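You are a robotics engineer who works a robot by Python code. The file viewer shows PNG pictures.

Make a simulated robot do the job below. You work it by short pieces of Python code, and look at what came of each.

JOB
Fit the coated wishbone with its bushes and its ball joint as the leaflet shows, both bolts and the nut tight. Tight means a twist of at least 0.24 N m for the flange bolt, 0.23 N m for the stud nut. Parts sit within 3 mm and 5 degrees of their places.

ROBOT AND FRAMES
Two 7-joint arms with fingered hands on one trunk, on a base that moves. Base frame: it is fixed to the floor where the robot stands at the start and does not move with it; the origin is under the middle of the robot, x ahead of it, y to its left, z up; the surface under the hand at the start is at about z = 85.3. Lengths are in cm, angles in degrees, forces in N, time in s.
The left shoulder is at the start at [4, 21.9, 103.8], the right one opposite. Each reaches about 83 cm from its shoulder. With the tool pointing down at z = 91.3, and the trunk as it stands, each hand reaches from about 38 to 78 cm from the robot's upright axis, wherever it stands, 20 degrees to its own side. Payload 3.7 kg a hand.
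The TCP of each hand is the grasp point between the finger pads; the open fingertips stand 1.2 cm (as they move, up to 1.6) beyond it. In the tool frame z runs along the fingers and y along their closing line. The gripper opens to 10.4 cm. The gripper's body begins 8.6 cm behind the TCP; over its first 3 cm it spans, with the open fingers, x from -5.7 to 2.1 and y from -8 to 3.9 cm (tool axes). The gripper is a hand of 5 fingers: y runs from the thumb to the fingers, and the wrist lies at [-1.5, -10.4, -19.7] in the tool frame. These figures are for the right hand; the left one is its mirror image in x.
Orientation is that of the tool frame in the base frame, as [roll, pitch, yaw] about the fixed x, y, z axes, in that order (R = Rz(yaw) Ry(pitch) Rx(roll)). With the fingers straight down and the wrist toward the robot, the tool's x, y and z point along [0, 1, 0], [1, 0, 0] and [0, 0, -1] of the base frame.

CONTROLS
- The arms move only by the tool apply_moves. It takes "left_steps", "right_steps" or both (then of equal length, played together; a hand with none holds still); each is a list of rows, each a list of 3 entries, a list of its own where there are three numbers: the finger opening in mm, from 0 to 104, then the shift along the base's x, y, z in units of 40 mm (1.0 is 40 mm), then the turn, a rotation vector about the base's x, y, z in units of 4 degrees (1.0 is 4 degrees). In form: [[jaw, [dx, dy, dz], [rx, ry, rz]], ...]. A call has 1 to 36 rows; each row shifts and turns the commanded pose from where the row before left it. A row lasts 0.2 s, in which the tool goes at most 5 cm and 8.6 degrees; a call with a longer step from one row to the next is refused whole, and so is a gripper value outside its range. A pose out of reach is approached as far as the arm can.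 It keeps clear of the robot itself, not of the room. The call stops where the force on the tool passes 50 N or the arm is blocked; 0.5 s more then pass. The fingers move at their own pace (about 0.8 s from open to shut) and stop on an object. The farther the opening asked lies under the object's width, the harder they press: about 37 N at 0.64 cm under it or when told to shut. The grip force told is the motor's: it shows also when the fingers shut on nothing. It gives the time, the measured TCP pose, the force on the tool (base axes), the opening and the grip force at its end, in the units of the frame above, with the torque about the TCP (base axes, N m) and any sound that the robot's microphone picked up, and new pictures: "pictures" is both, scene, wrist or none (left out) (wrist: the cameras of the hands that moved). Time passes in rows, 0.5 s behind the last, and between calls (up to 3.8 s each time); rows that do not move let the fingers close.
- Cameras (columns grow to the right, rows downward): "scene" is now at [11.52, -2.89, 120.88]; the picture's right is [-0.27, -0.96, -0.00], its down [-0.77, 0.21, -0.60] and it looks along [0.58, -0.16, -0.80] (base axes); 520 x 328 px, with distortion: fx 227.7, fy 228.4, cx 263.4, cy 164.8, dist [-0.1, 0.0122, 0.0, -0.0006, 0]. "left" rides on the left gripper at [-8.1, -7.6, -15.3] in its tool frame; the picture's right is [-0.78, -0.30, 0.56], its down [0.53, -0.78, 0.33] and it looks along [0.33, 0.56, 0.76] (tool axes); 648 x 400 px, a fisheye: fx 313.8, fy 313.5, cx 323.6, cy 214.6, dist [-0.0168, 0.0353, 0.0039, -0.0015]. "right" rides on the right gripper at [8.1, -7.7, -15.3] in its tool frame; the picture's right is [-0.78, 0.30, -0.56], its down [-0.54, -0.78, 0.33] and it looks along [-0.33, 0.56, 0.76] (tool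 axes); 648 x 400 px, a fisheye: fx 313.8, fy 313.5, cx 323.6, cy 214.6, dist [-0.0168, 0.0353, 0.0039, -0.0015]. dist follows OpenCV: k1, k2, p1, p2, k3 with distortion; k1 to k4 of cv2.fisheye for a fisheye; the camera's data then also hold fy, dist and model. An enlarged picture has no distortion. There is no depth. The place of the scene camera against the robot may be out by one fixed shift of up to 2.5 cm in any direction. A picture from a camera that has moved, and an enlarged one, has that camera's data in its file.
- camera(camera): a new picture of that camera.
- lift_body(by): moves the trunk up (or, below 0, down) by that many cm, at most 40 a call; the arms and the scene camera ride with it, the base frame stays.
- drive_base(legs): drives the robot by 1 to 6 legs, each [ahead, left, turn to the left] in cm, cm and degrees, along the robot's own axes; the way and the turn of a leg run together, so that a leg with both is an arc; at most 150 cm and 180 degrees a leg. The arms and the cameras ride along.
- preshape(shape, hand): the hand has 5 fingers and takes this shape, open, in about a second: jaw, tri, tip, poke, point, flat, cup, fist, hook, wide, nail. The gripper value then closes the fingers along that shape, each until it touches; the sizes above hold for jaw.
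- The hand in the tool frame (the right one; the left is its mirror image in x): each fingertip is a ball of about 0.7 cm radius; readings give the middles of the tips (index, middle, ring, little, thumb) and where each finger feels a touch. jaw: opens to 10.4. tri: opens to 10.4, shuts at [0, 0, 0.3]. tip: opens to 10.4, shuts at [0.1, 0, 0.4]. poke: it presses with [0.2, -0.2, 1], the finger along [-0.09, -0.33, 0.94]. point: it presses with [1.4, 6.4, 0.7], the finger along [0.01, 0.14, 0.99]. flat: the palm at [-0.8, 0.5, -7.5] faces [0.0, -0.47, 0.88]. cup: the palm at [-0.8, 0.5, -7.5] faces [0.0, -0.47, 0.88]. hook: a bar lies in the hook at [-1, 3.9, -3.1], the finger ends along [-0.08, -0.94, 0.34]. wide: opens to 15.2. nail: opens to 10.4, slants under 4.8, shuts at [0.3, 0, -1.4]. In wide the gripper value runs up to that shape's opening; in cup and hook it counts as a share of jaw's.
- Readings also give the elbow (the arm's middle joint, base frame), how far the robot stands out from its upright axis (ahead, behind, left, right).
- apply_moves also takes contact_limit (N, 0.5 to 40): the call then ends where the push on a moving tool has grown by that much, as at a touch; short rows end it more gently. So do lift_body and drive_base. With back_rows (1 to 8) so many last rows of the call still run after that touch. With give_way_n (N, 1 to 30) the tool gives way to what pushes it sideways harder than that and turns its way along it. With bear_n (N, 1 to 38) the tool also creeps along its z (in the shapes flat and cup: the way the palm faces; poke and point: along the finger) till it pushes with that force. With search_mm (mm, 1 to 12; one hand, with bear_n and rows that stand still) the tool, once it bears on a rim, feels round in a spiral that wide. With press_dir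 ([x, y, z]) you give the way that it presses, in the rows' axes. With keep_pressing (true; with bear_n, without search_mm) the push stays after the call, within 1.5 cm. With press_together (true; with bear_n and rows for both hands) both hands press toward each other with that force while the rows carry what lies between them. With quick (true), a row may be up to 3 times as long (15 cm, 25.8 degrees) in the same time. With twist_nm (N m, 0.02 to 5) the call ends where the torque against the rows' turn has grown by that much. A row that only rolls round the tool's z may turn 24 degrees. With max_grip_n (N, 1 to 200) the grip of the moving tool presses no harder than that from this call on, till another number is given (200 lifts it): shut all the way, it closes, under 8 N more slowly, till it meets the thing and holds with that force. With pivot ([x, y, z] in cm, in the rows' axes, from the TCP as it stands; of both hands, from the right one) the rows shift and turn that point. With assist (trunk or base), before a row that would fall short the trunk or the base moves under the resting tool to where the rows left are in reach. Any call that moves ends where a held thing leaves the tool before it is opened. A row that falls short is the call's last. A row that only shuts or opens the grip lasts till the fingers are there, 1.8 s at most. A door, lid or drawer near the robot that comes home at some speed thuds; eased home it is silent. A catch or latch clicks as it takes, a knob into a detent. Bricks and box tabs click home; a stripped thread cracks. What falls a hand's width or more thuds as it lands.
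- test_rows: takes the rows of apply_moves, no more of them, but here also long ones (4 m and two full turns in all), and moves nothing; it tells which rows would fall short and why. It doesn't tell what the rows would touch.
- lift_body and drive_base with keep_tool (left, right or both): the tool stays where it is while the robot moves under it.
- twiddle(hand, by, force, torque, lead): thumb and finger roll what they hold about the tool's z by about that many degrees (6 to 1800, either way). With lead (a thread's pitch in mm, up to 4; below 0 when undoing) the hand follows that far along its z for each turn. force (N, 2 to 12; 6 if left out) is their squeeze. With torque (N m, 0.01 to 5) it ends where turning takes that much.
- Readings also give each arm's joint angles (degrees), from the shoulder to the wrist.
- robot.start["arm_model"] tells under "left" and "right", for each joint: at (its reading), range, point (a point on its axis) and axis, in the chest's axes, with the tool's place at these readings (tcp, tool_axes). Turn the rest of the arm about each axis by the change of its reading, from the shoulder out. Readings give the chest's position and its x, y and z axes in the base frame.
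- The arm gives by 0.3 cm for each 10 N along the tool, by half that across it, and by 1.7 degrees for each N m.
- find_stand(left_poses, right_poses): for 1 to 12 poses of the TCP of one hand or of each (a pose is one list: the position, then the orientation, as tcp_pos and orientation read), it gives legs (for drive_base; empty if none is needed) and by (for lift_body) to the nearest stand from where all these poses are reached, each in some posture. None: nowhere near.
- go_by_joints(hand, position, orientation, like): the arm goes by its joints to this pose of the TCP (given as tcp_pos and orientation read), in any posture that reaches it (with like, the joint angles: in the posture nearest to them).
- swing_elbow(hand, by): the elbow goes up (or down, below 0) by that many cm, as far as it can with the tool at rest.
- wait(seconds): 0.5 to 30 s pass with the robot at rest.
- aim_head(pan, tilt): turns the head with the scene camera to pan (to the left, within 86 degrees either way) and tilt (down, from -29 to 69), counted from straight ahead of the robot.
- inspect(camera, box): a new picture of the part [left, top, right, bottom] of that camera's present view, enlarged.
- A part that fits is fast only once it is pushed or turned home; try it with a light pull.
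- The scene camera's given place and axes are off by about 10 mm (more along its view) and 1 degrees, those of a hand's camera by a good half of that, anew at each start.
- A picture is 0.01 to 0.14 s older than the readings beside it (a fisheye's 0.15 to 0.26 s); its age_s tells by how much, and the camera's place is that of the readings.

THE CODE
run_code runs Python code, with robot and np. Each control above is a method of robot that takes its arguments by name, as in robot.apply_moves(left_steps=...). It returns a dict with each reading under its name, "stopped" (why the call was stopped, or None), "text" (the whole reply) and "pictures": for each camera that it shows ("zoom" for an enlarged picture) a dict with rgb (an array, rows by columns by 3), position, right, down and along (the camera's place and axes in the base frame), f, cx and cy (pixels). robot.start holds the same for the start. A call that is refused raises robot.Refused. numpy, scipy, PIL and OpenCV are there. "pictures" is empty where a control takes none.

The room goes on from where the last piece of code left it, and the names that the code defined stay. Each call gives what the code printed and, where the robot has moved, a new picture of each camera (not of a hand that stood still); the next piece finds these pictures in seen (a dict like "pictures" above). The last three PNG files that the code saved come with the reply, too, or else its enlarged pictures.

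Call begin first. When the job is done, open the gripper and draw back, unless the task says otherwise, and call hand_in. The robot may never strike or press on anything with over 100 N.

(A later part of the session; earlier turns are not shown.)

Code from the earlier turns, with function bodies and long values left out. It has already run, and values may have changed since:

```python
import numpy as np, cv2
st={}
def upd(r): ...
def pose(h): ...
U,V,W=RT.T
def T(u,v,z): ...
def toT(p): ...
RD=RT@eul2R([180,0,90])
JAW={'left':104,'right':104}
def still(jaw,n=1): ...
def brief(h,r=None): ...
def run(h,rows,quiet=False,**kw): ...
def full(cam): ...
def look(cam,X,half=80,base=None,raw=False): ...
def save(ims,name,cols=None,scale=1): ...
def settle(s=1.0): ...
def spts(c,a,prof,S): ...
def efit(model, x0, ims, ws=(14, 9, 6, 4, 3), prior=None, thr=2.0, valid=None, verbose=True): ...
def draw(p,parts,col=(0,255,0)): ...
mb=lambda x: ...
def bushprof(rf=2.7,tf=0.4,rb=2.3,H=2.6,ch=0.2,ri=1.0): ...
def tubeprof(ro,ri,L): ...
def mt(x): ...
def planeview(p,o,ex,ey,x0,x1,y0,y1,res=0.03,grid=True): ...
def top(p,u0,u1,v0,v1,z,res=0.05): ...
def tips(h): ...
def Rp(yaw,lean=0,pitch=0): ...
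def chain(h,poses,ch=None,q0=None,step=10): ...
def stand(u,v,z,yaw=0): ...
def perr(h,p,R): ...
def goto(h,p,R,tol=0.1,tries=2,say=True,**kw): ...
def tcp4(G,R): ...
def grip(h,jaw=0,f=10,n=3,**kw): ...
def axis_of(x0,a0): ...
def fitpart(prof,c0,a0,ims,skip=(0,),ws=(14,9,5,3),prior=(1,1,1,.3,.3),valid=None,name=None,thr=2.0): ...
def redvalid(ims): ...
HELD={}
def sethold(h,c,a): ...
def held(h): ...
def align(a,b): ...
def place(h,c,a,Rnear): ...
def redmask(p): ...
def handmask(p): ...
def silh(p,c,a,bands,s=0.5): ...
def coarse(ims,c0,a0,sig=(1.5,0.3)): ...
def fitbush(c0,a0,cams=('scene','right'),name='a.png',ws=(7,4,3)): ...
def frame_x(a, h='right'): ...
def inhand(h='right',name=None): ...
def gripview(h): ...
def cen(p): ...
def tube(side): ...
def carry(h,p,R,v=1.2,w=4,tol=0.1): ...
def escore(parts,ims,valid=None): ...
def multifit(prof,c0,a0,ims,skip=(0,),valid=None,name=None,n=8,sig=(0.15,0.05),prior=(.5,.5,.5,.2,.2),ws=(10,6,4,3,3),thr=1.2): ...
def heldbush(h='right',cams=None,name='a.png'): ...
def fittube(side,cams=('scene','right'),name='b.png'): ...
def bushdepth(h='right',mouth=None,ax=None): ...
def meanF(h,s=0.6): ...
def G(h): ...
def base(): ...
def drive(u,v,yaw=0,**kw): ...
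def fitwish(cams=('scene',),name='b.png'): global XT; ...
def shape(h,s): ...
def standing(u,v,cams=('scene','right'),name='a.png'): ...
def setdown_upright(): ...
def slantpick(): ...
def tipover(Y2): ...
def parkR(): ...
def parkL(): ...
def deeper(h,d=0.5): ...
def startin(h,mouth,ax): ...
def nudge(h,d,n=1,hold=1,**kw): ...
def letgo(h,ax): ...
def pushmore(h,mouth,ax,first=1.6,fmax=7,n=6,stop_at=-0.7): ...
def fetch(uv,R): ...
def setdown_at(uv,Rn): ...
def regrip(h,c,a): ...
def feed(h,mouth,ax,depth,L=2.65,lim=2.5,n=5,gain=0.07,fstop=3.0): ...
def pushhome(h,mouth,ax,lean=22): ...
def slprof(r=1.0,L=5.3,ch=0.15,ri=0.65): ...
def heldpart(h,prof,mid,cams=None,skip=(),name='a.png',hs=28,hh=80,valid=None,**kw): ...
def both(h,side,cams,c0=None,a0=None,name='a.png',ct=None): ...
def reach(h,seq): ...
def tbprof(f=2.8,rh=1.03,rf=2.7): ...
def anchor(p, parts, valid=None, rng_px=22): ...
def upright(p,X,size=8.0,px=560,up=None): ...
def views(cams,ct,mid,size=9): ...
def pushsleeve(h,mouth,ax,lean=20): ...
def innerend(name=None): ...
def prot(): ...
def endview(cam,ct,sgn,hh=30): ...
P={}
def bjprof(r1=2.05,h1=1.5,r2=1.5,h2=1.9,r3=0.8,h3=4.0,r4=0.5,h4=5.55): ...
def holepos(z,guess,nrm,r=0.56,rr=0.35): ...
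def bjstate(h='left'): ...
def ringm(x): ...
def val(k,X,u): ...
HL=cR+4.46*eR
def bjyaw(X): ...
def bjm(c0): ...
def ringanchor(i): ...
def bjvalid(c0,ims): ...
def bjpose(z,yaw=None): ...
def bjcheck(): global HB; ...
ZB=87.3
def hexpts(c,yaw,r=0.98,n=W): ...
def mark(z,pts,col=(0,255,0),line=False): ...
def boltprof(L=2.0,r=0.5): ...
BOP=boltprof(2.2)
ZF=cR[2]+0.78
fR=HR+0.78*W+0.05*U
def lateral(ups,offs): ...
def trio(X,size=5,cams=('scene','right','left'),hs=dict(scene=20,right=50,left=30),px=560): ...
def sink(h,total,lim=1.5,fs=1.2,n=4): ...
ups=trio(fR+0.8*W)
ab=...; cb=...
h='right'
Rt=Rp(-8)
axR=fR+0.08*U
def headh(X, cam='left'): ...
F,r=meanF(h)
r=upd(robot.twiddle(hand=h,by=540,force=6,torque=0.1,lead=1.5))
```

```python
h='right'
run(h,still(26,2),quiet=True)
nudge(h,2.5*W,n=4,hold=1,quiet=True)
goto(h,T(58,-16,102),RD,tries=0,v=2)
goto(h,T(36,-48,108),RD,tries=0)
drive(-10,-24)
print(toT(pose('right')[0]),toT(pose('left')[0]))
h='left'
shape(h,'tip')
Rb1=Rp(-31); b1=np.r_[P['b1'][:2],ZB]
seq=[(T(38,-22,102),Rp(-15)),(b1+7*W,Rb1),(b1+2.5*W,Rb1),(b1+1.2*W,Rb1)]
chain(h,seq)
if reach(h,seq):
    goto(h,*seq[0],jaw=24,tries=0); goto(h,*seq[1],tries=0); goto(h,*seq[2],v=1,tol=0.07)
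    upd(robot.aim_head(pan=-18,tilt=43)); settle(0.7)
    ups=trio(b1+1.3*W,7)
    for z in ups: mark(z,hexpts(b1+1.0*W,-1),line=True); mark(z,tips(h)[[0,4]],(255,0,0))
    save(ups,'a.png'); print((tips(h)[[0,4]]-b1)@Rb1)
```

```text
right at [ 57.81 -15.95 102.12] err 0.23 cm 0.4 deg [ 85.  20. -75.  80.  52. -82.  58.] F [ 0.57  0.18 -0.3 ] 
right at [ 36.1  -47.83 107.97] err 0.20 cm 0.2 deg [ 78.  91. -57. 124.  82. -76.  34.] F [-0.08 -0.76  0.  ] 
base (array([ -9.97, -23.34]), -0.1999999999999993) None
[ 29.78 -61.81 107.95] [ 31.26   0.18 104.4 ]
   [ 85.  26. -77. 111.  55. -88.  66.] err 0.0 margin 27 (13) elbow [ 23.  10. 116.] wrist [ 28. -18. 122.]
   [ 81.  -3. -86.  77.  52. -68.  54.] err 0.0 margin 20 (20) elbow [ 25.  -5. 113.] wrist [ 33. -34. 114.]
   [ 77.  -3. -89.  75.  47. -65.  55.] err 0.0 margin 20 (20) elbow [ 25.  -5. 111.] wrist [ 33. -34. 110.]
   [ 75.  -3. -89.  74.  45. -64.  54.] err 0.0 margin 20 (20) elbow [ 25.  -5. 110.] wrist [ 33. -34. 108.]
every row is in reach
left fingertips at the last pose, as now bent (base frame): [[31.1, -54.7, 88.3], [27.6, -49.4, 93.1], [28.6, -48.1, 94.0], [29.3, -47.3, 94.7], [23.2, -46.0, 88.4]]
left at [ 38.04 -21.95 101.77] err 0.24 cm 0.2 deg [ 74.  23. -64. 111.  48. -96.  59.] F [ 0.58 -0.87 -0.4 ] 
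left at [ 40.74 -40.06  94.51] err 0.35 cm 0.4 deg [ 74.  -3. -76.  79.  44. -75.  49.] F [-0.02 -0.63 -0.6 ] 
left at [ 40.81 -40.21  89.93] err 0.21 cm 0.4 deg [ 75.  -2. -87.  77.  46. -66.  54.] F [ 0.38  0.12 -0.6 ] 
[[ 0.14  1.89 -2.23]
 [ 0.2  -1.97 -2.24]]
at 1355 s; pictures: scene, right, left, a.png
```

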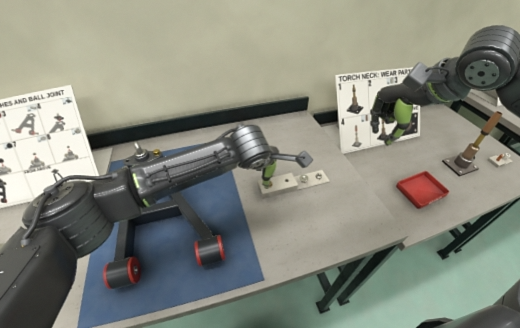

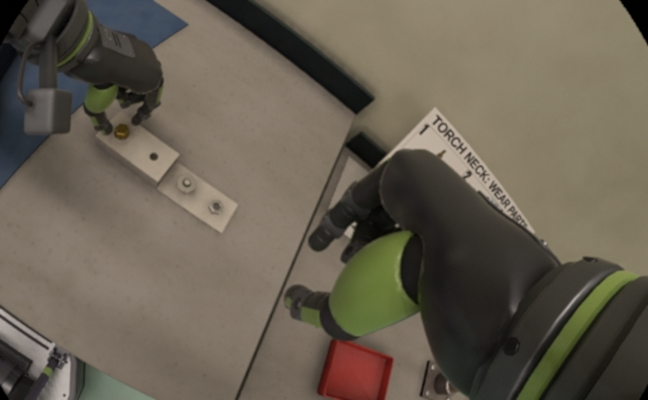

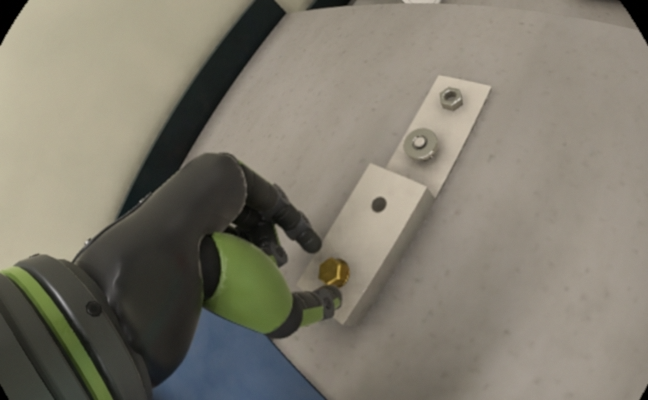

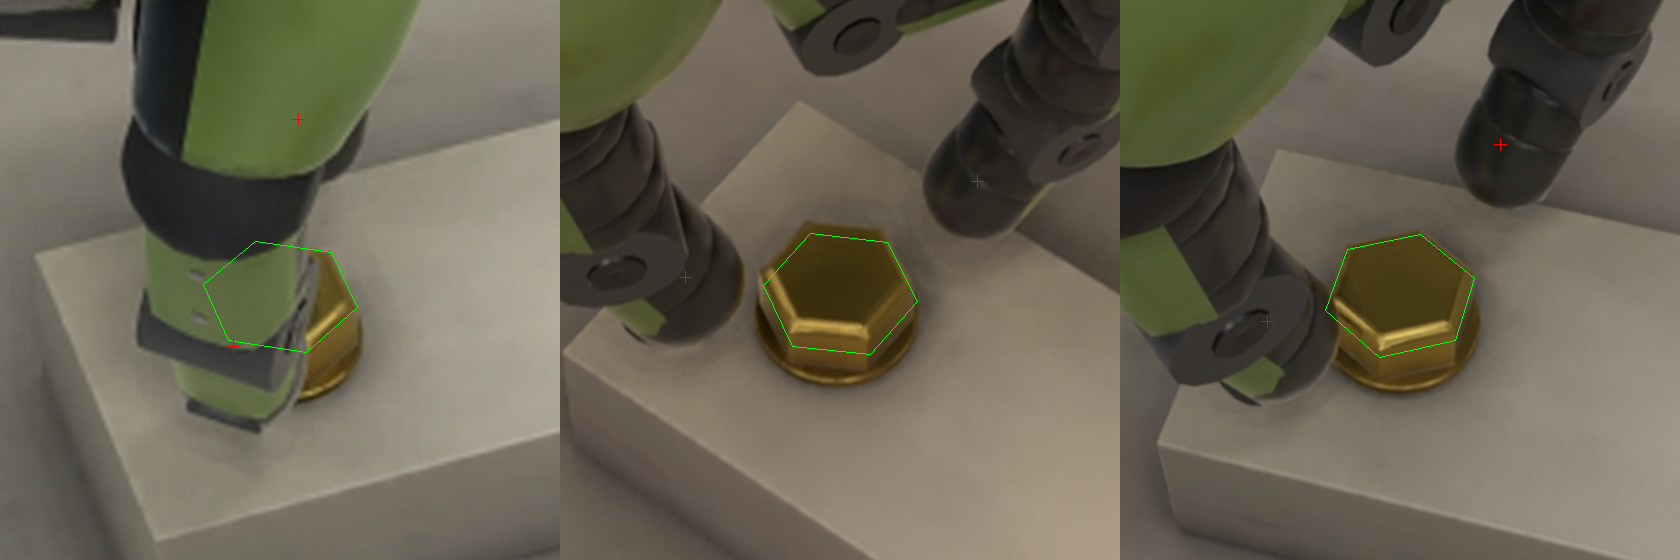

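```python
h='left'
nudge(h,-1.0*W+Rb1@np.array([-0.11,0.03,0]),n=3,quiet=True)
r=nudge(h,-0.8*W,n=9,hold=0,contact_limit=2,quiet=True); F,r=meanF(h); print('TCP above block %.2f'%(pose(h)[0][2]-ZB),toT(F),r.get('left_touch'))
if F@W<0.8: nudge(h,-0.07*W,quiet=True); F,r=meanF(h); print(toT(F))
grip(h,0,6,n=4); F,r=meanF(h); print(toT(F),(tips(h)[[0,4]]-b1)@Rb1,r.get('left_touch'))
sethold(h,b1,W)
r=nudge(h,1.0*W,n=3,hold=1); settle(0.8); c,a=held(h); b=full(h)
i0=look(h,c+.7*W,45,b); r=settle(10); i1=look(h,c+.7*W,45,b); print(st[h+'_opening'],st[h+'_fingertips'],r.get('left_touch'))
save([i0,i1]+trio(c+0.5*W,5,cams=('right',),px=648),'b.png')
```

```text
TCP above block 1.34 [-0.11  0.26  1.07] [[-0.3, 1.96, 1.21], None, None, None, [-0.41, -2.35, 1.24]]
left t 1359.7 T [ 40.76 -40.31  88.61] F [-0.27 -0.82  0.8 ] M [-0.01 -0.02 -0.01] open 1.58 grip 5.9 z [ 0. -0. -1.] y [ 0.85 -0.52  0.  ] stop None
   > left_mean force: [-0.02, -0.16, 1.07]
   > left_touch: [[-0.12, 0.83, 0.39], -, -, -, [0.0, -0.83, 0.31]]
   > right_mean force: [-0.12, 0.07, -0.3]
   > left joints allow a turn about the tool's z of: [80.0, -60.0]
   tips [-0.11, 1.26, 0.38] [0.0, -1.47, 0.3]
[-0.34  0.07  0.51] [[-0.06  1.28 -0.93]
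 [ 0.06 -1.45 -1.01]] [[-0.07, 0.86, 0.41], None, None, None, [0.03, -0.87, 0.36]]
left t 1361.4 T [ 40.87 -40.35  89.42] F [ 0.1   0.03 -1.5 ] M [-0.02  0.03  0.  ] open 1.59 grip 5.5 z [ 0. -0. -1.] y [ 0.85 -0.52  0.  ] stop None
   > left_touch: [[-0.15, 0.77, 0.44], -, -, -, [0.04, -0.86, 0.23]]
   > left joints allow a turn about the tool's z of: [80.0, -60.0]
1.45 [[-0.11, 1.26, 0.38], [0.94, -0.2, -5.85], [2.49, -0.52, -6.49], [3.61, -0.63, -7.09], [-0.02, -1.44, 0.38]] [[-0.09, 0.9, 0.35], None, None, None, [-0.02, -0.79, 0.29]]
at 1372 s; pictures: scene, left, b.png
```

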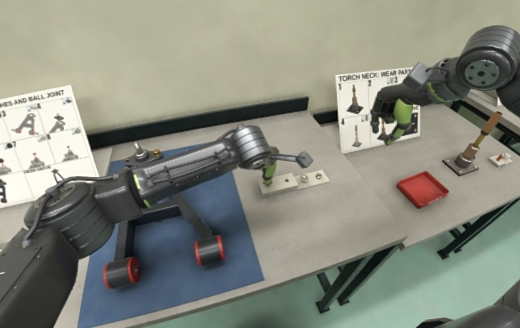

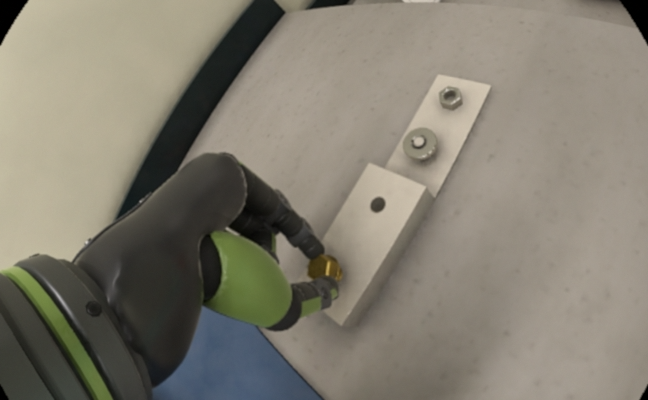

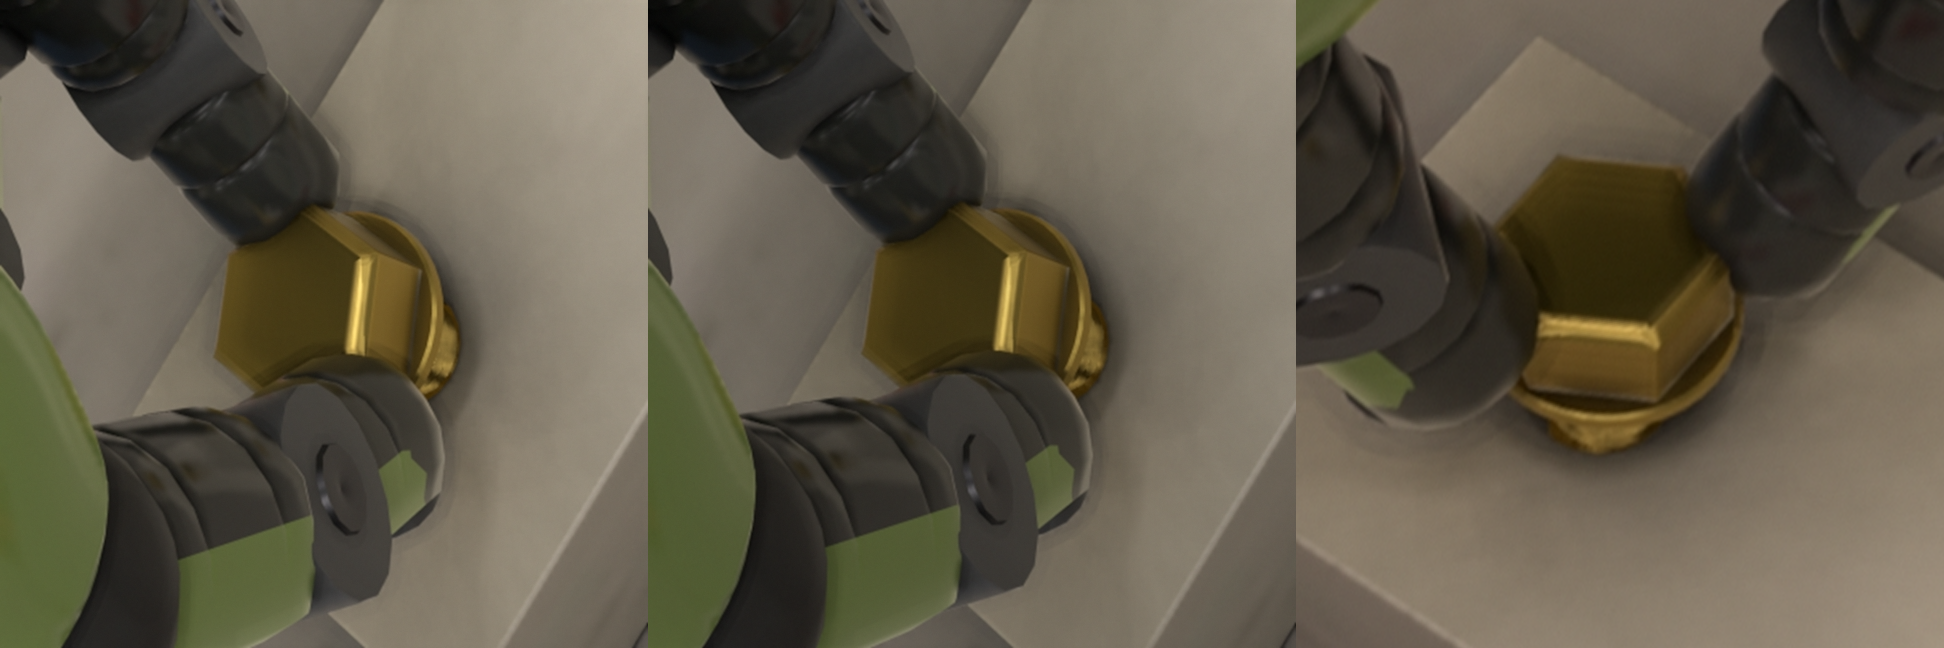

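```python
h='left'
nudge(h,2.0*W,n=5,hold=1,quiet=True)
HELD[h]=(np.array([-0.05,0.0,1.3]),np.array([0,0,-1.]))
carry(h,T(41,-39,96.5),Rb1,tol=1,v=1.2)
carry(h,T(45,-12,97),Rp(0),tol=1,v=2)
drive(-4,-13)
Rs=Rp(12)
fL=HL+0.78*W+0.05*U
pI,RI=place(h,fL+2.75*W,W,Rs)
carry(h,pI+1.0*W-5*U,RI,tol=1,v=1.5); carry(h,pI+0.6*W,RI,tol=1,v=1.2); carry(h,pI,RI,v=0.5,tol=0.08)
upd(robot.aim_head(pan=8,tilt=33))
goto('right',T(44,-30,104),RD,tries=0)
settle(0.6); ups=trio(fL+0.8*W); save(ups,'a.png'); print([u['cam'] for u in ups])
```

```text
left at [ 41.07 -38.93  96.53] err 0.10 cm 0.1 deg [ 80.   0. -81.  81.  50. -73.  51.] F [-0.45  0.8   0.3 ] 
left at [ 44.95 -11.94  97.04] err 0.09 cm 0.1 deg [ 79.  36. -78. 103.  49. -81.  66.] F [0.16 1.2  0.7 ] 
base (array([ -3.85, -13.29]), -0.1999999999999993) None
   > left_touch: [[-0.05, 0.97, 0.36], -, -, -, [0.11, -0.82, 0.3]]
left at [54.3  -2.27 96.44] err 0.20 cm 0.3 deg [ 80.  29. -78.  93.  46. -86.  74.] F [ 0.68 -0.52 -0.6 ] 
left at [59.54 -2.12 95.98] err 0.13 cm 0.2 deg [ 80.  23. -78.  78.  46. -80.  66.] F [-0.81 -0.77 -0.9 ] 
left at [59.31 -2.42 95.51] err 0.33 cm 0.5 deg [ 81.  23. -79.  78.  47. -80.  67.] F [ 0.78 -0.49 -0.7 ] 
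right at [ 43.72 -29.83 104.13] err 0.35 cm 0.2 deg [ 79.  46. -64. 120.  57. -96.  65.] F [ 0.25 -0.13  0.4 ] 
['scene', 'right', 'left']
at 1390 s; pictures: scene, right, left, a.png
```

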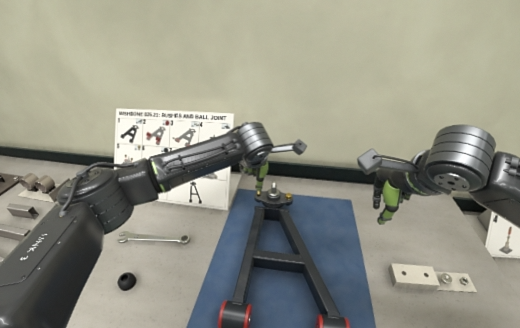

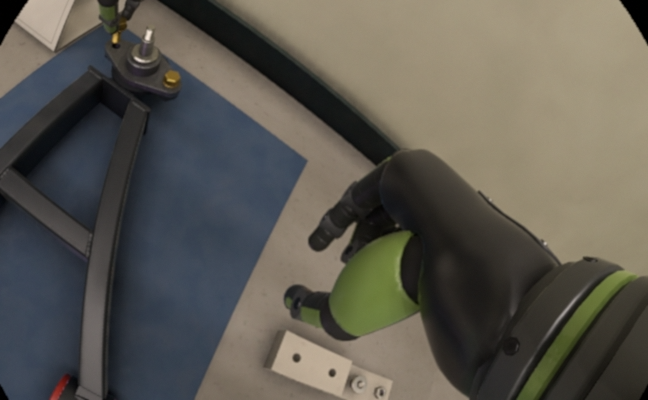

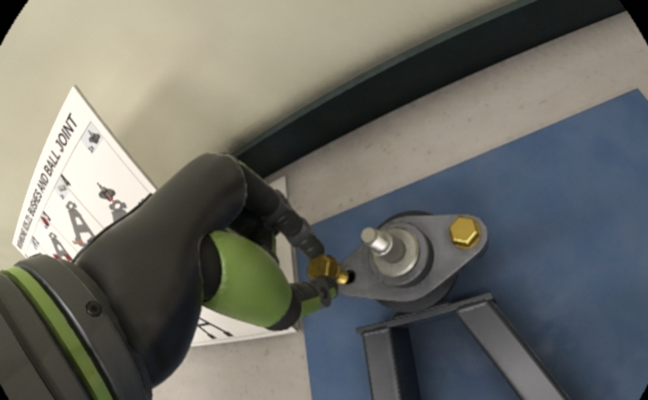

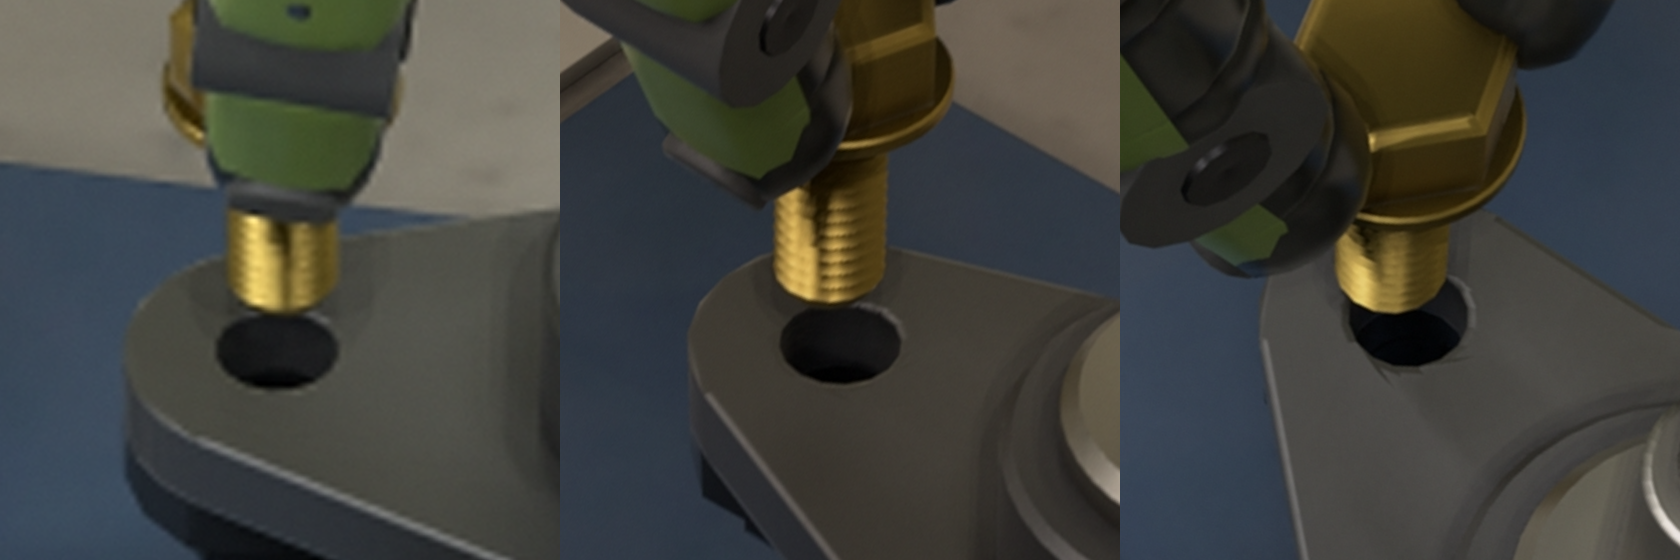

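```python
h='left'
o=lateral(ups,[(283-277)/112,(829-842)/112,(1391-1408)/112])
nudge(h,-0.8*o-0.35*W,n=2,hold=2); settle(0.6)
ups=trio(fL+0.8*W); save(ups,'a.png')
```

```text
offset [-0.25 -0.09] resid [-0.01  0.02 -0.01]
left t 1390.7 T [59.58 -2.2  95.13] F [-1.19  0.47 -0.2 ] M [ 0.01 -0.01  0.  ] open 1.31 grip 5.5 z [-0.01  0.01 -1.  ] y [ 0.98  0.21 -0.01] stop None
   > left_mean force: [0.13, -0.22, -0.43]
   > left_touch: [[0.01, 0.96, 0.39], -, -, -, [-0.01, -0.82, 0.32]]
   > right_mean force: [0.39, 0.15, 0.09]
   > left joints allow a turn about the tool's z of: [100.0, -70.0]
at 1391 s; pictures: scene, left, a.png
```

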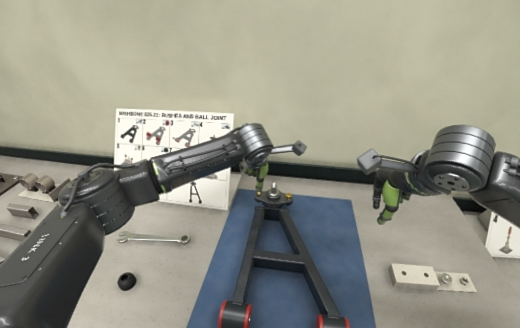

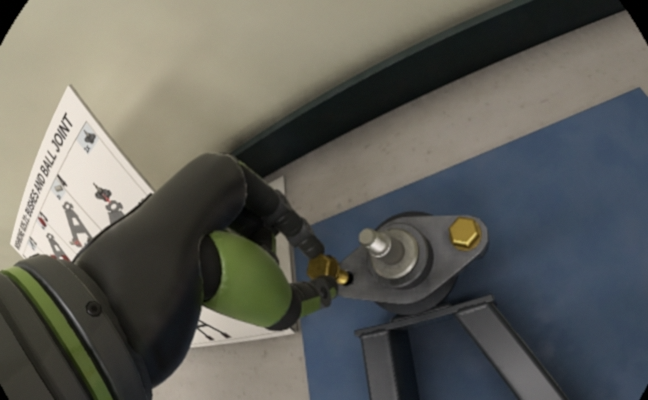

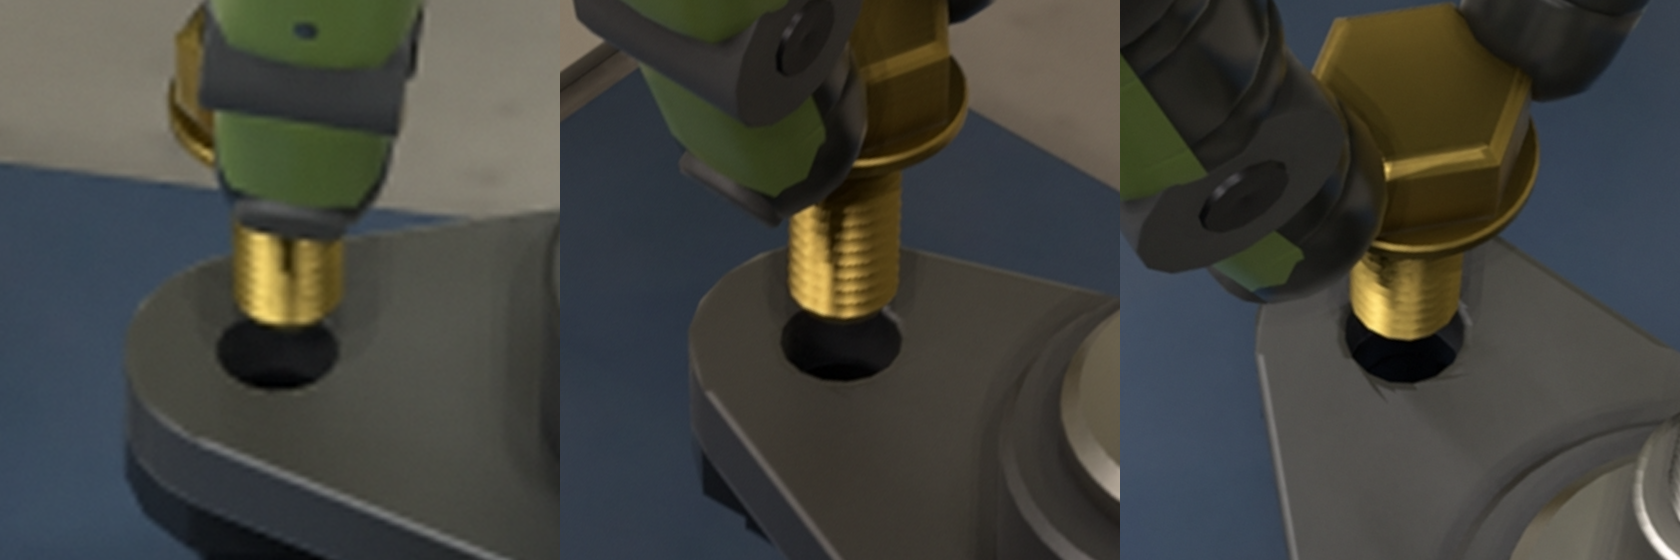

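```python
h='left'
o=lateral(ups,[(288-277)/112,(844-842)/112,(1406-1405)/112])
nudge(h,-0.9*o-0.2*W,n=2,hold=1)
sink(h,2.2)
print('head underside above flange about %.2f'%(held(h)[0][2]-ZF))
save(trio(fL+0.8*W),'a.png')
```

```text
offset [-0.07 -0.1 ] resid [-0.01  0.02 -0.01]
left t 1392.2 T [59.59 -2.05 94.96] F [ 0.01 -1.04 -0.4 ] M [-0.02  0.01  0.02] open 1.32 grip 5.8 z [-0.01  0.01 -1.  ] y [ 0.98  0.21 -0.01] stop None
   > left_touch: [[-0.08, 0.9, 0.36], -, -, -, [-0.13, -0.85, 0.23]]
   > left joints allow a turn about the tool's z of: [100.0, -70.0]
   down 1.84 TCP [59.7  -2.11 93.12] F [ 1.86 -0.17 -2.38] open 1.42 stop []
   down 1.93 TCP [59.62 -2.02 93.03] F [ 1.39 -0.62  0.8 ] open 1.49 stop []
   down 1.95 TCP [59.63 -2.01 93.01] F [ 0.99 -0.74  0.83] open 1.5 stop []
   down 1.97 TCP [59.65 -2.   92.99] F [ 0.22 -0.64  1.58] open 1.47 stop []
head underside above flange about 0.37
at 1401 s; pictures: scene, left, a.png
```

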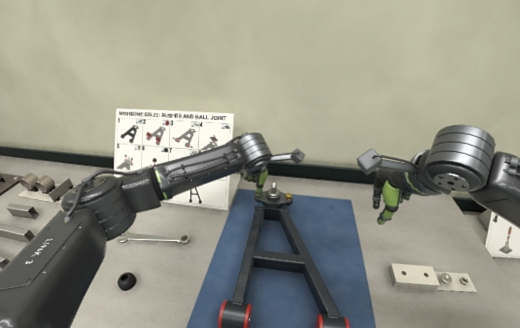

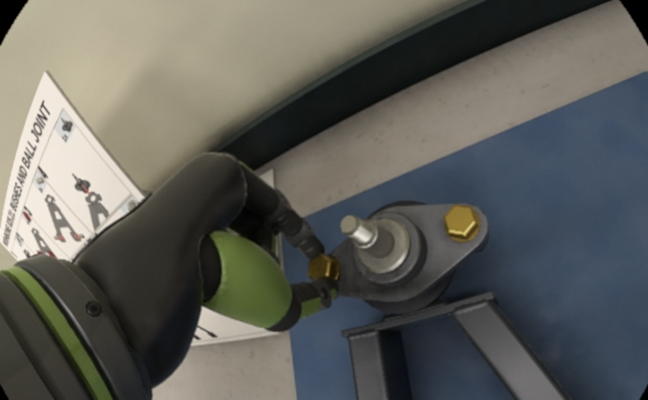

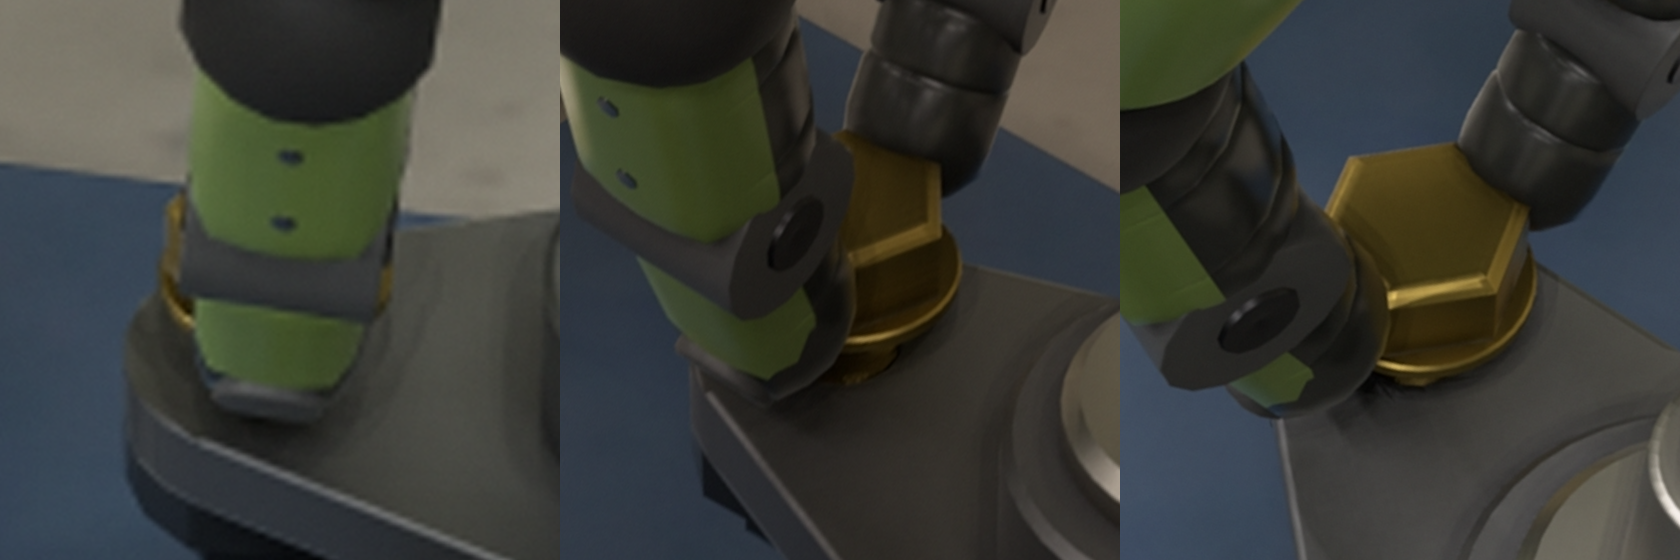

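```python
h='left'
run(h,still(24,3),quiet=True)
p,R=pose(h); Rt=Rp(5)
goto(h,np.r_[p[:2],ZF+1.62],Rt,v=0.4,tol=0.08,contact_limit=2.5)
grip(h,0,6,n=4); F,r=meanF(h); print(toT(F))
Fl=F-(F@W)*W
if np.linalg.norm(Fl)>1: nudge(h,Fl*0.035); F,r=meanF(h); print(toT(F))
r=upd(robot.twiddle(hand=h,by=540,force=6,torque=0.1,lead=1.5)); brief(h,r); JAW[h]=st[h+'_opening']*10
settle(0.6); save(trio(fL+0.8*W),'a.png')
```

```text
left at [59.7  -2.03 92.77] err 0.19 cm 0.2 deg [ 77.  25. -80.  78.  46. -73.  61.] F [-0.39 -0.43 -0.7 ] 
left t 1407.6 T [59.7  -2.02 92.8 ] F [2.13 1.59 1.1 ] M [ 0.03 -0.05  0.03] open 1.5 grip 5.6 z [-0.  0. -1.] y [1.   0.09 0.  ] stop None
   > left_mean force: [0.69, 0.02, 0.42]
   > left_touch: [[-0.14, 1.02, 0.5], -, -, -, [0.03, -0.81, 0.3]]
   > right_mean force: [-0.08, -0.03, 0.0]
   > left joints allow a turn about the tool's z of: [90.0, -80.0]
   tips [-0.03, 1.34, 0.42] [0.02, -1.37, 0.27]
[2.4  1.06 0.85]
left t 1408.7 T [59.7  -2.03 92.8 ] F [1.16 0.67 0.3 ] M [-0.   -0.06  0.05] open 1.5 grip 6.1 z [-0.  0. -1.] y [1.   0.09 0.  ] stop None
   > left_touch: [[-0.1, 1.07, 0.48], -, -, -, [0.07, -0.9, 0.33]]
   > left joints allow a turn about the tool's z of: [90.0, -70.0]
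[0.71 1.63 0.97]
left t 1439.5 T [59.66 -2.21 92.51] F [ 0.69 -0.21  0.3 ] M [0.02 0.02 0.03] open 2.22 grip 0.0 z [-0.  0. -1.] y [1.   0.09 0.  ] stop None
   > fingers rolled: 540.0
   > strokes: 15
at 1440 s; pictures: scene, left, a.png
```

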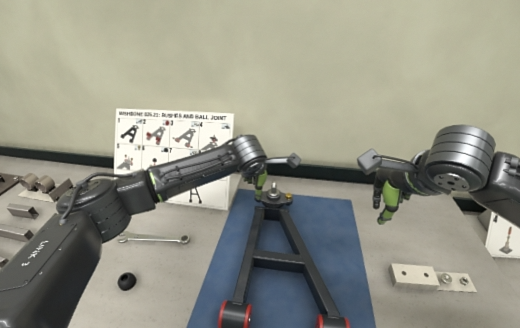

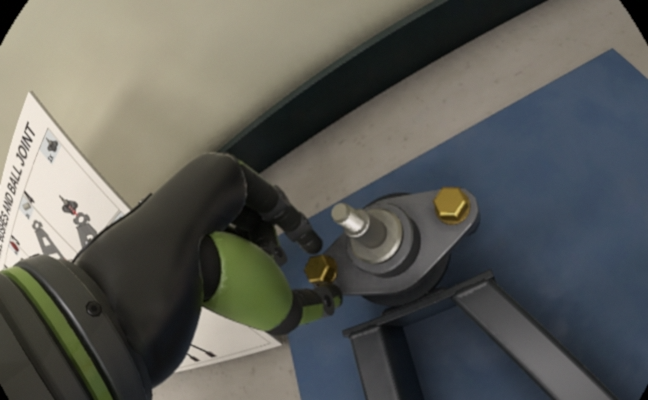

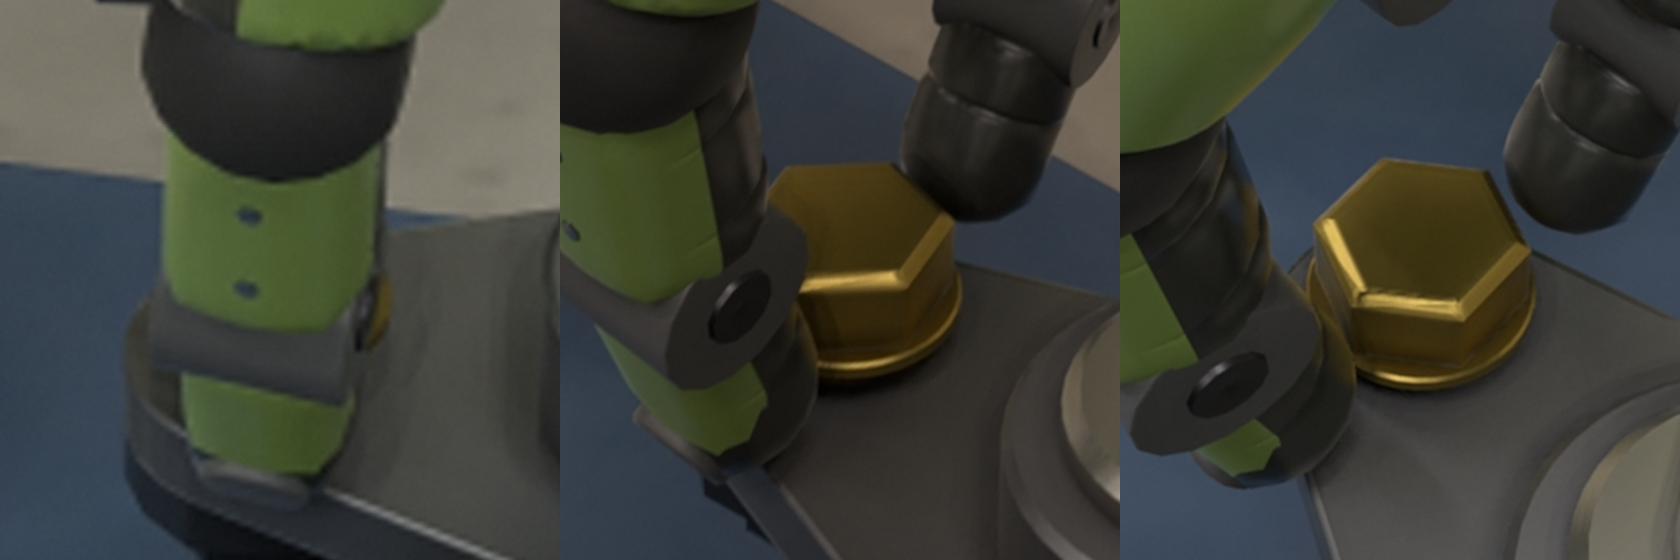

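```python
h='left'
nudge(h,0.15*W+0.03*U+0.05*V,quiet=True)
r=upd(robot.twiddle(hand=h,by=900,force=8,torque=0.12,lead=1.0)); brief(h,r); JAW[h]=st[h+'_opening']*10
print(r['text'])
settle(0.6); save(trio(fL+0.8*W),'a.png')
```

```text
left t 1486.6 T [59.57 -2.   92.54] F [-0.12  1.43  0.3 ] M [-0.03  0.   -0.03] open 2.45 grip 0.2 z [-0.  0. -1.] y [ 1.    0.09 -0.  ] stop None
   > left_mean force: [-0.29, 0.09, 0.1]
   > right_mean force: [-0.15, -0.15, 0.15]
   > fingers rolled: 898.0
   > strokes: 22
time_s: 1486.6
left_tcp_pos: [56.38, -19.33, 92.54]
left_orientation: [-179.8, -0.1, 78.1]
left_ft_force: [0.3, 1.4, 0.3]
left_mean force: [-0.29, 0.09, 0.1]
left_ft_torque: [-0.03, 0.01, -0.03]
left_opening: 2.45
left_grip_force: 0.2
left_shape: tip
left_fingertips: [[-0.16, 1.83, 0.45], [0.77, -0.38, -5.03], [2.38, -0.58, -5.83], [3.55, -0.64, -6.53], [0.08, -1.89, 0.27]]
left_joint angles: [77.2, 24.7, -79.4, 77.5, 45.7, -72.7, 60.7]
left_elbow: [33.53, 11.13, 111.48]
right_tcp_pos: [33.04, -41.2, 104.36]
right_orientation: [-179.9, 0.1, 73.1]
right_ft_force: [0.2, 0.8, 0.7]
right_mean force: [-0.15, -0.15, 0.15]
right_ft_torque: [-0.02, 0.02, 0.03]
right_opening: 2.52
right_grip_force: 0.0
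right_shape: tip
right_fingertips: [[0.01, 2.03, 0.31], [-0.71, -0.25, -4.77], [-2.54, -0.74, -5.49], [-3.56, -0.86, -6.17], [-0.08, -2.11, 0.35]]
right_joint angles: [79.1, 46.5, -64.1, 120.5, 57.3, -95.5, 64.8]
right_elbow: [5.37, -61.22, 114.45]
trunk travel left (down, up): [-41.6, 5.5]
robot x, y, heading: [-7.59, -11.59, -17.2]
stands out: [68.2, 33.2, 40.6, 51.0]
chest position: [-7.4, -11.71, 117.88]
chest axes: [[0.9564, -0.2922, -0.0028], [0.2922, 0.9564, 0.0005], [0.0025, -0.0013, 1.0]]
head pan, tilt: [8.0, 33.1]
fingers rolled: 898.0
strokes: 22
at 1487 s; pictures: scene, left, a.png
```

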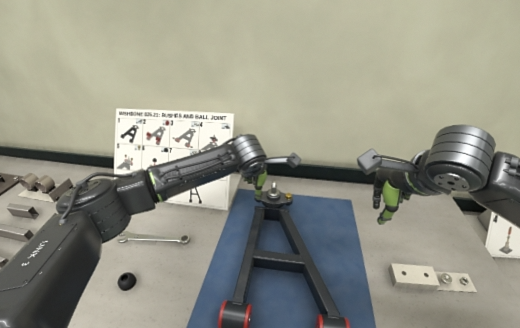

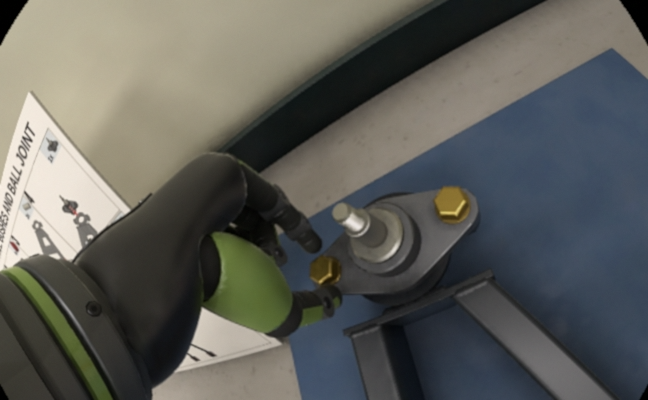

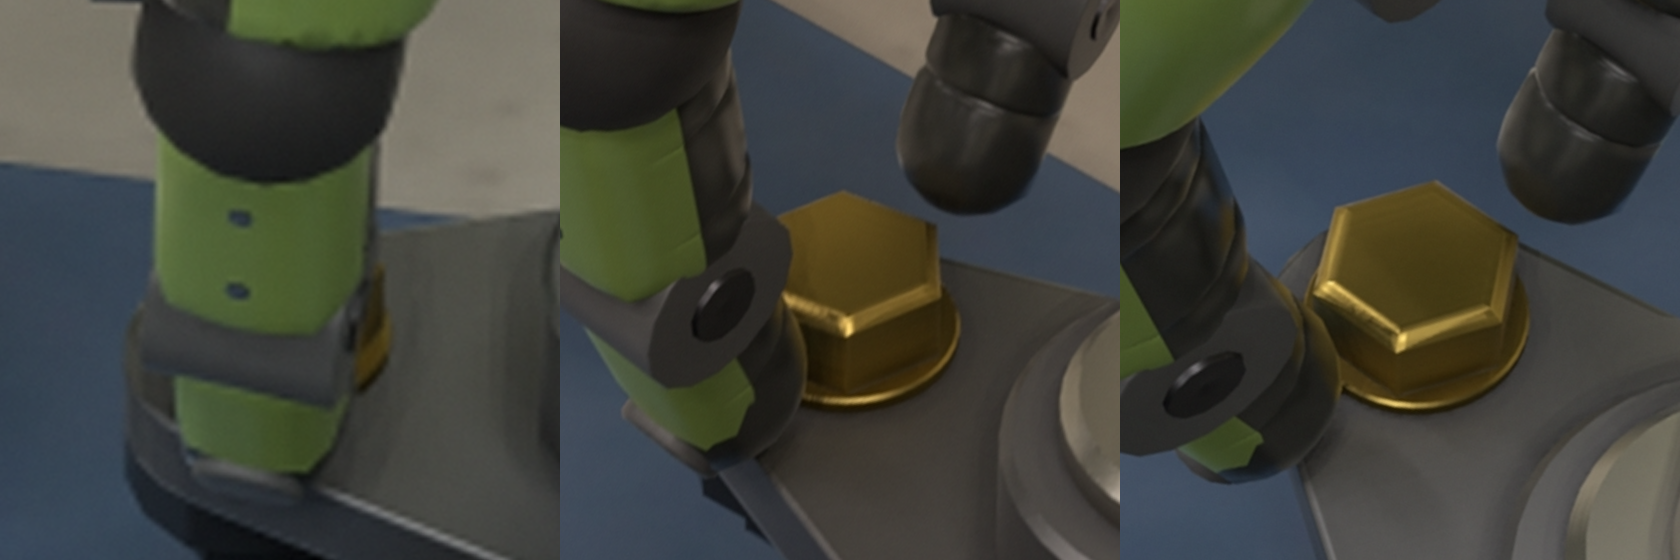

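```python
def hexang(cam,X,name=None,r0=0.85):
    b=full(cam); d=np.linalg.norm(X-b['position']); z=look(cam,X,int(max(24,b['f']*2.8/d)),b)
    res=0.01; im=planeview(z,X,-V,-U,-1.6,1.6,-1.6,1.6,res=res,grid=False); g=cv2.GaussianBlur(im.astype(np.float32),(0,0),1.3)
    gx=cv2.Sobel(g,cv2.CV_32F,1,0); gy=cv2.Sobel(g,cv2.CV_32F,0,1); best=(-1,)
    t=np.linspace(-.36,.36,12); n=30; dx,dy=np.meshgrid(np.arange(-n,n+1,2),np.arange(-n,n+1,2))
    for ang in np.arange(-30,30,1.0):
        S=0
        for k in range(6):
            a=np.radians(ang+60*k); nx,ny=-np.sin(a),-np.cos(a); Gn=np.sqrt(np.minimum(np.linalg.norm(gx*nx+gy*ny,axis=2),80))
            px=np.round(160+(r0*nx-t*ny)/res).astype(int); py=np.round(160+(r0*ny+t*nx)/res).astype(int)
            S=S+Gn[py+dy[...,None],px+dx[...,None]].mean(2)
        k=np.unravel_index(S.argmax(),S.shape)
        if S[k]>best[0]: best=(S[k],ang,dx[k],dy[k])
    s,ang,ox,oy=best; pts=np.array([[160+ox-np.sin(np.radians(ang+30+60*k))*r0/.866/res,160+oy-np.cos(np.radians(ang+30+60*k))*r0/.866/res] for k in range(7)])
    cv2.polylines(im,[np.round(pts).astype(int).reshape(-1,1,2)],False,(0,255,0),1)
    return ang,X-ox*res*V-oy*res*U,im   # ang: direction of a flat's normal from U, counter-clockwise from above
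h='left'
axL=T(59.55,-2.15,ZF)
a0,c0,i0=hexang(h,axL+0.97*W); print(a0,toT(c0))
r=upd(robot.twiddle(hand=h,by=30,force=12,torque=0.12)); brief(h,r); JAW[h]=st[h+'_opening']*10
settle(0.6); a1,c1,i1=hexang(h,axL+0.97*W); print(a1,toT(c1))
save([i0,i1],'a.png')
```

```text
12.0 [59.57 -2.23 92.29]
left t 1494.4 T [59.57 -2.01 92.54] F [-0.4   0.29  0.5 ] M [-0.03  0.   -0.01] open 2.07 grip 0.0 z [-0.  0. -1.] y [ 1.    0.09 -0.  ] stop None
   > left_mean force: [1.14, -0.1, 1.05]
   > right_mean force: [0.03, 0.0, -0.01]
   > fingers rolled: 36.0
   > strokes: 2
9.0 [59.57 -2.21 92.29]
at 1495 s; pictures: scene, a.png
```

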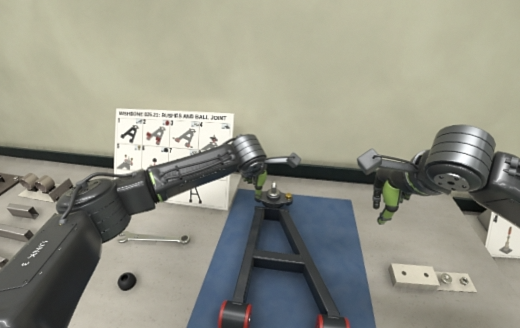

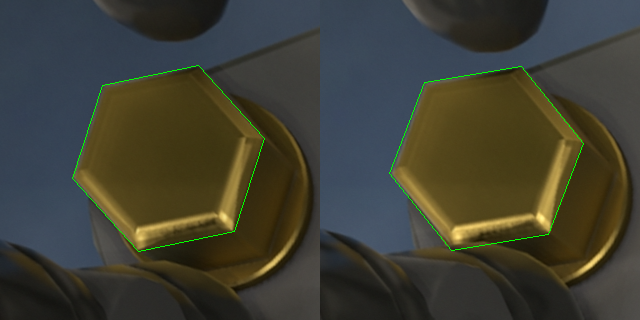

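```python
def meanM(h,n=4):
    Ms=[];Fs=[]
    for k in range(n):
        r=settle(0.5); Ms.append(r[h+'_ft_torque']); Fs.append(r[h+'_mean force'])
        for l in r['text'].split('\n'):
            if 'heard' in l: print('   >',l)
    return np.mean(Ms,0),np.mean(Fs,0),r
def yawof(h): y=toT(pose(h)[1][:,1]); return np.degrees(np.arctan2(y[1],y[0]))
def twist(h,deg,d=None,**kw):
    d=np.zeros(3) if d is None else d
    r=run(h,[[float(JAW[h]),[float(x) for x in d/4],[0,0,float(-deg/4)]]]+still(JAW[h],1),quiet=True,**kw)
    for l in r['text'].split('\n'):
        if 'heard' in l or l.startswith('stopped'): print('   >',l)
    return r
def tighten(h,goal=0.30,maxdeg=36,step=4):
    y0=yawof(h); log=[]
    while True:
        M,F,r=meanM(h,2)
        if M@W>goal-0.06: M=(M*2+meanM(h,4)[0]*4)/6
        tp=st[h+'_fingertips']; print('   turned %.1f'%(y0-yawof(h)),'Mz %.3f'%(M@W),'F',toT(F),'open',st[h+'_opening'],'grip',st[h+'_grip_force'],'tips x',tp[0][0],tp[4][0])
        log.append(M@W)
        if M@W>=goal or y0-yawof(h)>=maxdeg or st[h+'_opening']<0.4 or (len(log)>2 and M@W<max(log)-0.08): return log
        Fl=F-(F@W)*W; d=np.clip(Fl*0.015,-0.06,0.06) if np.linalg.norm(Fl)>1.5 else None
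        r=twist(h,step if M@W<goal-0.06 else step/2,d)
        if r['stopped']: return log
h='left'
Rt=Rp(11)
goto(h,T(59.65,-2.08,ZF+1.13),Rt,jaw=24,v=0.4,tol=0.08,contact_limit=2.5)
grip(h,0,30,n=4)
log=tighten(h,0.30,maxdeg=32)
save(trio(fL+0.8*W),'a.png')
```

```text
left at [59.76 -2.22 92.4 ] err 0.19 cm 0.7 deg [ 77.  23. -79.  76.  44. -76.  67.] F [-0.61 -0.4   0.1 ] 
left t 1498.9 T [59.77 -2.2  92.38] F [1.47 0.66 0.6 ] M [ 0.01 -0.01  0.03] open 0.93 grip 29.5 z [-0.01 -0.01 -1.  ] y [ 0.98  0.2  -0.01] stop None
   > left_mean force: [0.74, -0.31, 0.04]
   > left_touch: [[-0.17, 0.81, 0.36], -, -, -, [-0.03, -0.93, 0.2]]
   > right_mean force: [-0.08, 0.2, 0.07]
   > left joints allow a turn about the tool's z of: [90.0, -70.0]
   tips [-0.15, 1.07, 0.33] [0.0, -1.35, 0.2]
   turned 0.0 Mz 0.025 F [ 0.81  0.33 -0.33] open 0.93 grip 30.0 tips x -0.15 0.0
   turned 4.3 Mz 0.070 F [-0.39 -0.65 -0.06] open 0.91 grip 30.0 tips x -0.15 -0.12
   turned 8.1 Mz 0.030 F [-0.46 -0.81 -0.16] open 0.92 grip 30.0 tips x -0.15 -0.26
   turned 12.2 Mz 0.085 F [-1.23  0.68 -0.08] open 0.92 grip 30.3 tips x -0.15 -0.26
   turned 16.2 Mz 0.065 F [-0.29 -0.93  0.  ] open 0.87 grip 29.7 tips x -0.15 -0.11
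   turned 19.8 Mz 0.120 F [-4.06 -1.14  0.56] open 0.87 grip 30.1 tips x -0.15 -0.11
   turned 23.9 Mz 0.145 F [-3.62 -1.36  0.74] open 0.87 grip 30.1 tips x -0.15 -0.11
   turned 27.6 Mz 0.155 F [-0.9  -1.38  0.76] open 0.87 grip 30.0 tips x -0.15 -0.05
   turned 32.2 Mz 0.085 F [-1.1   0.19  1.41] open 0.66 grip 0.1 tips x -0.6 0.54
at 1513 s; pictures: scene, left, a.png
```

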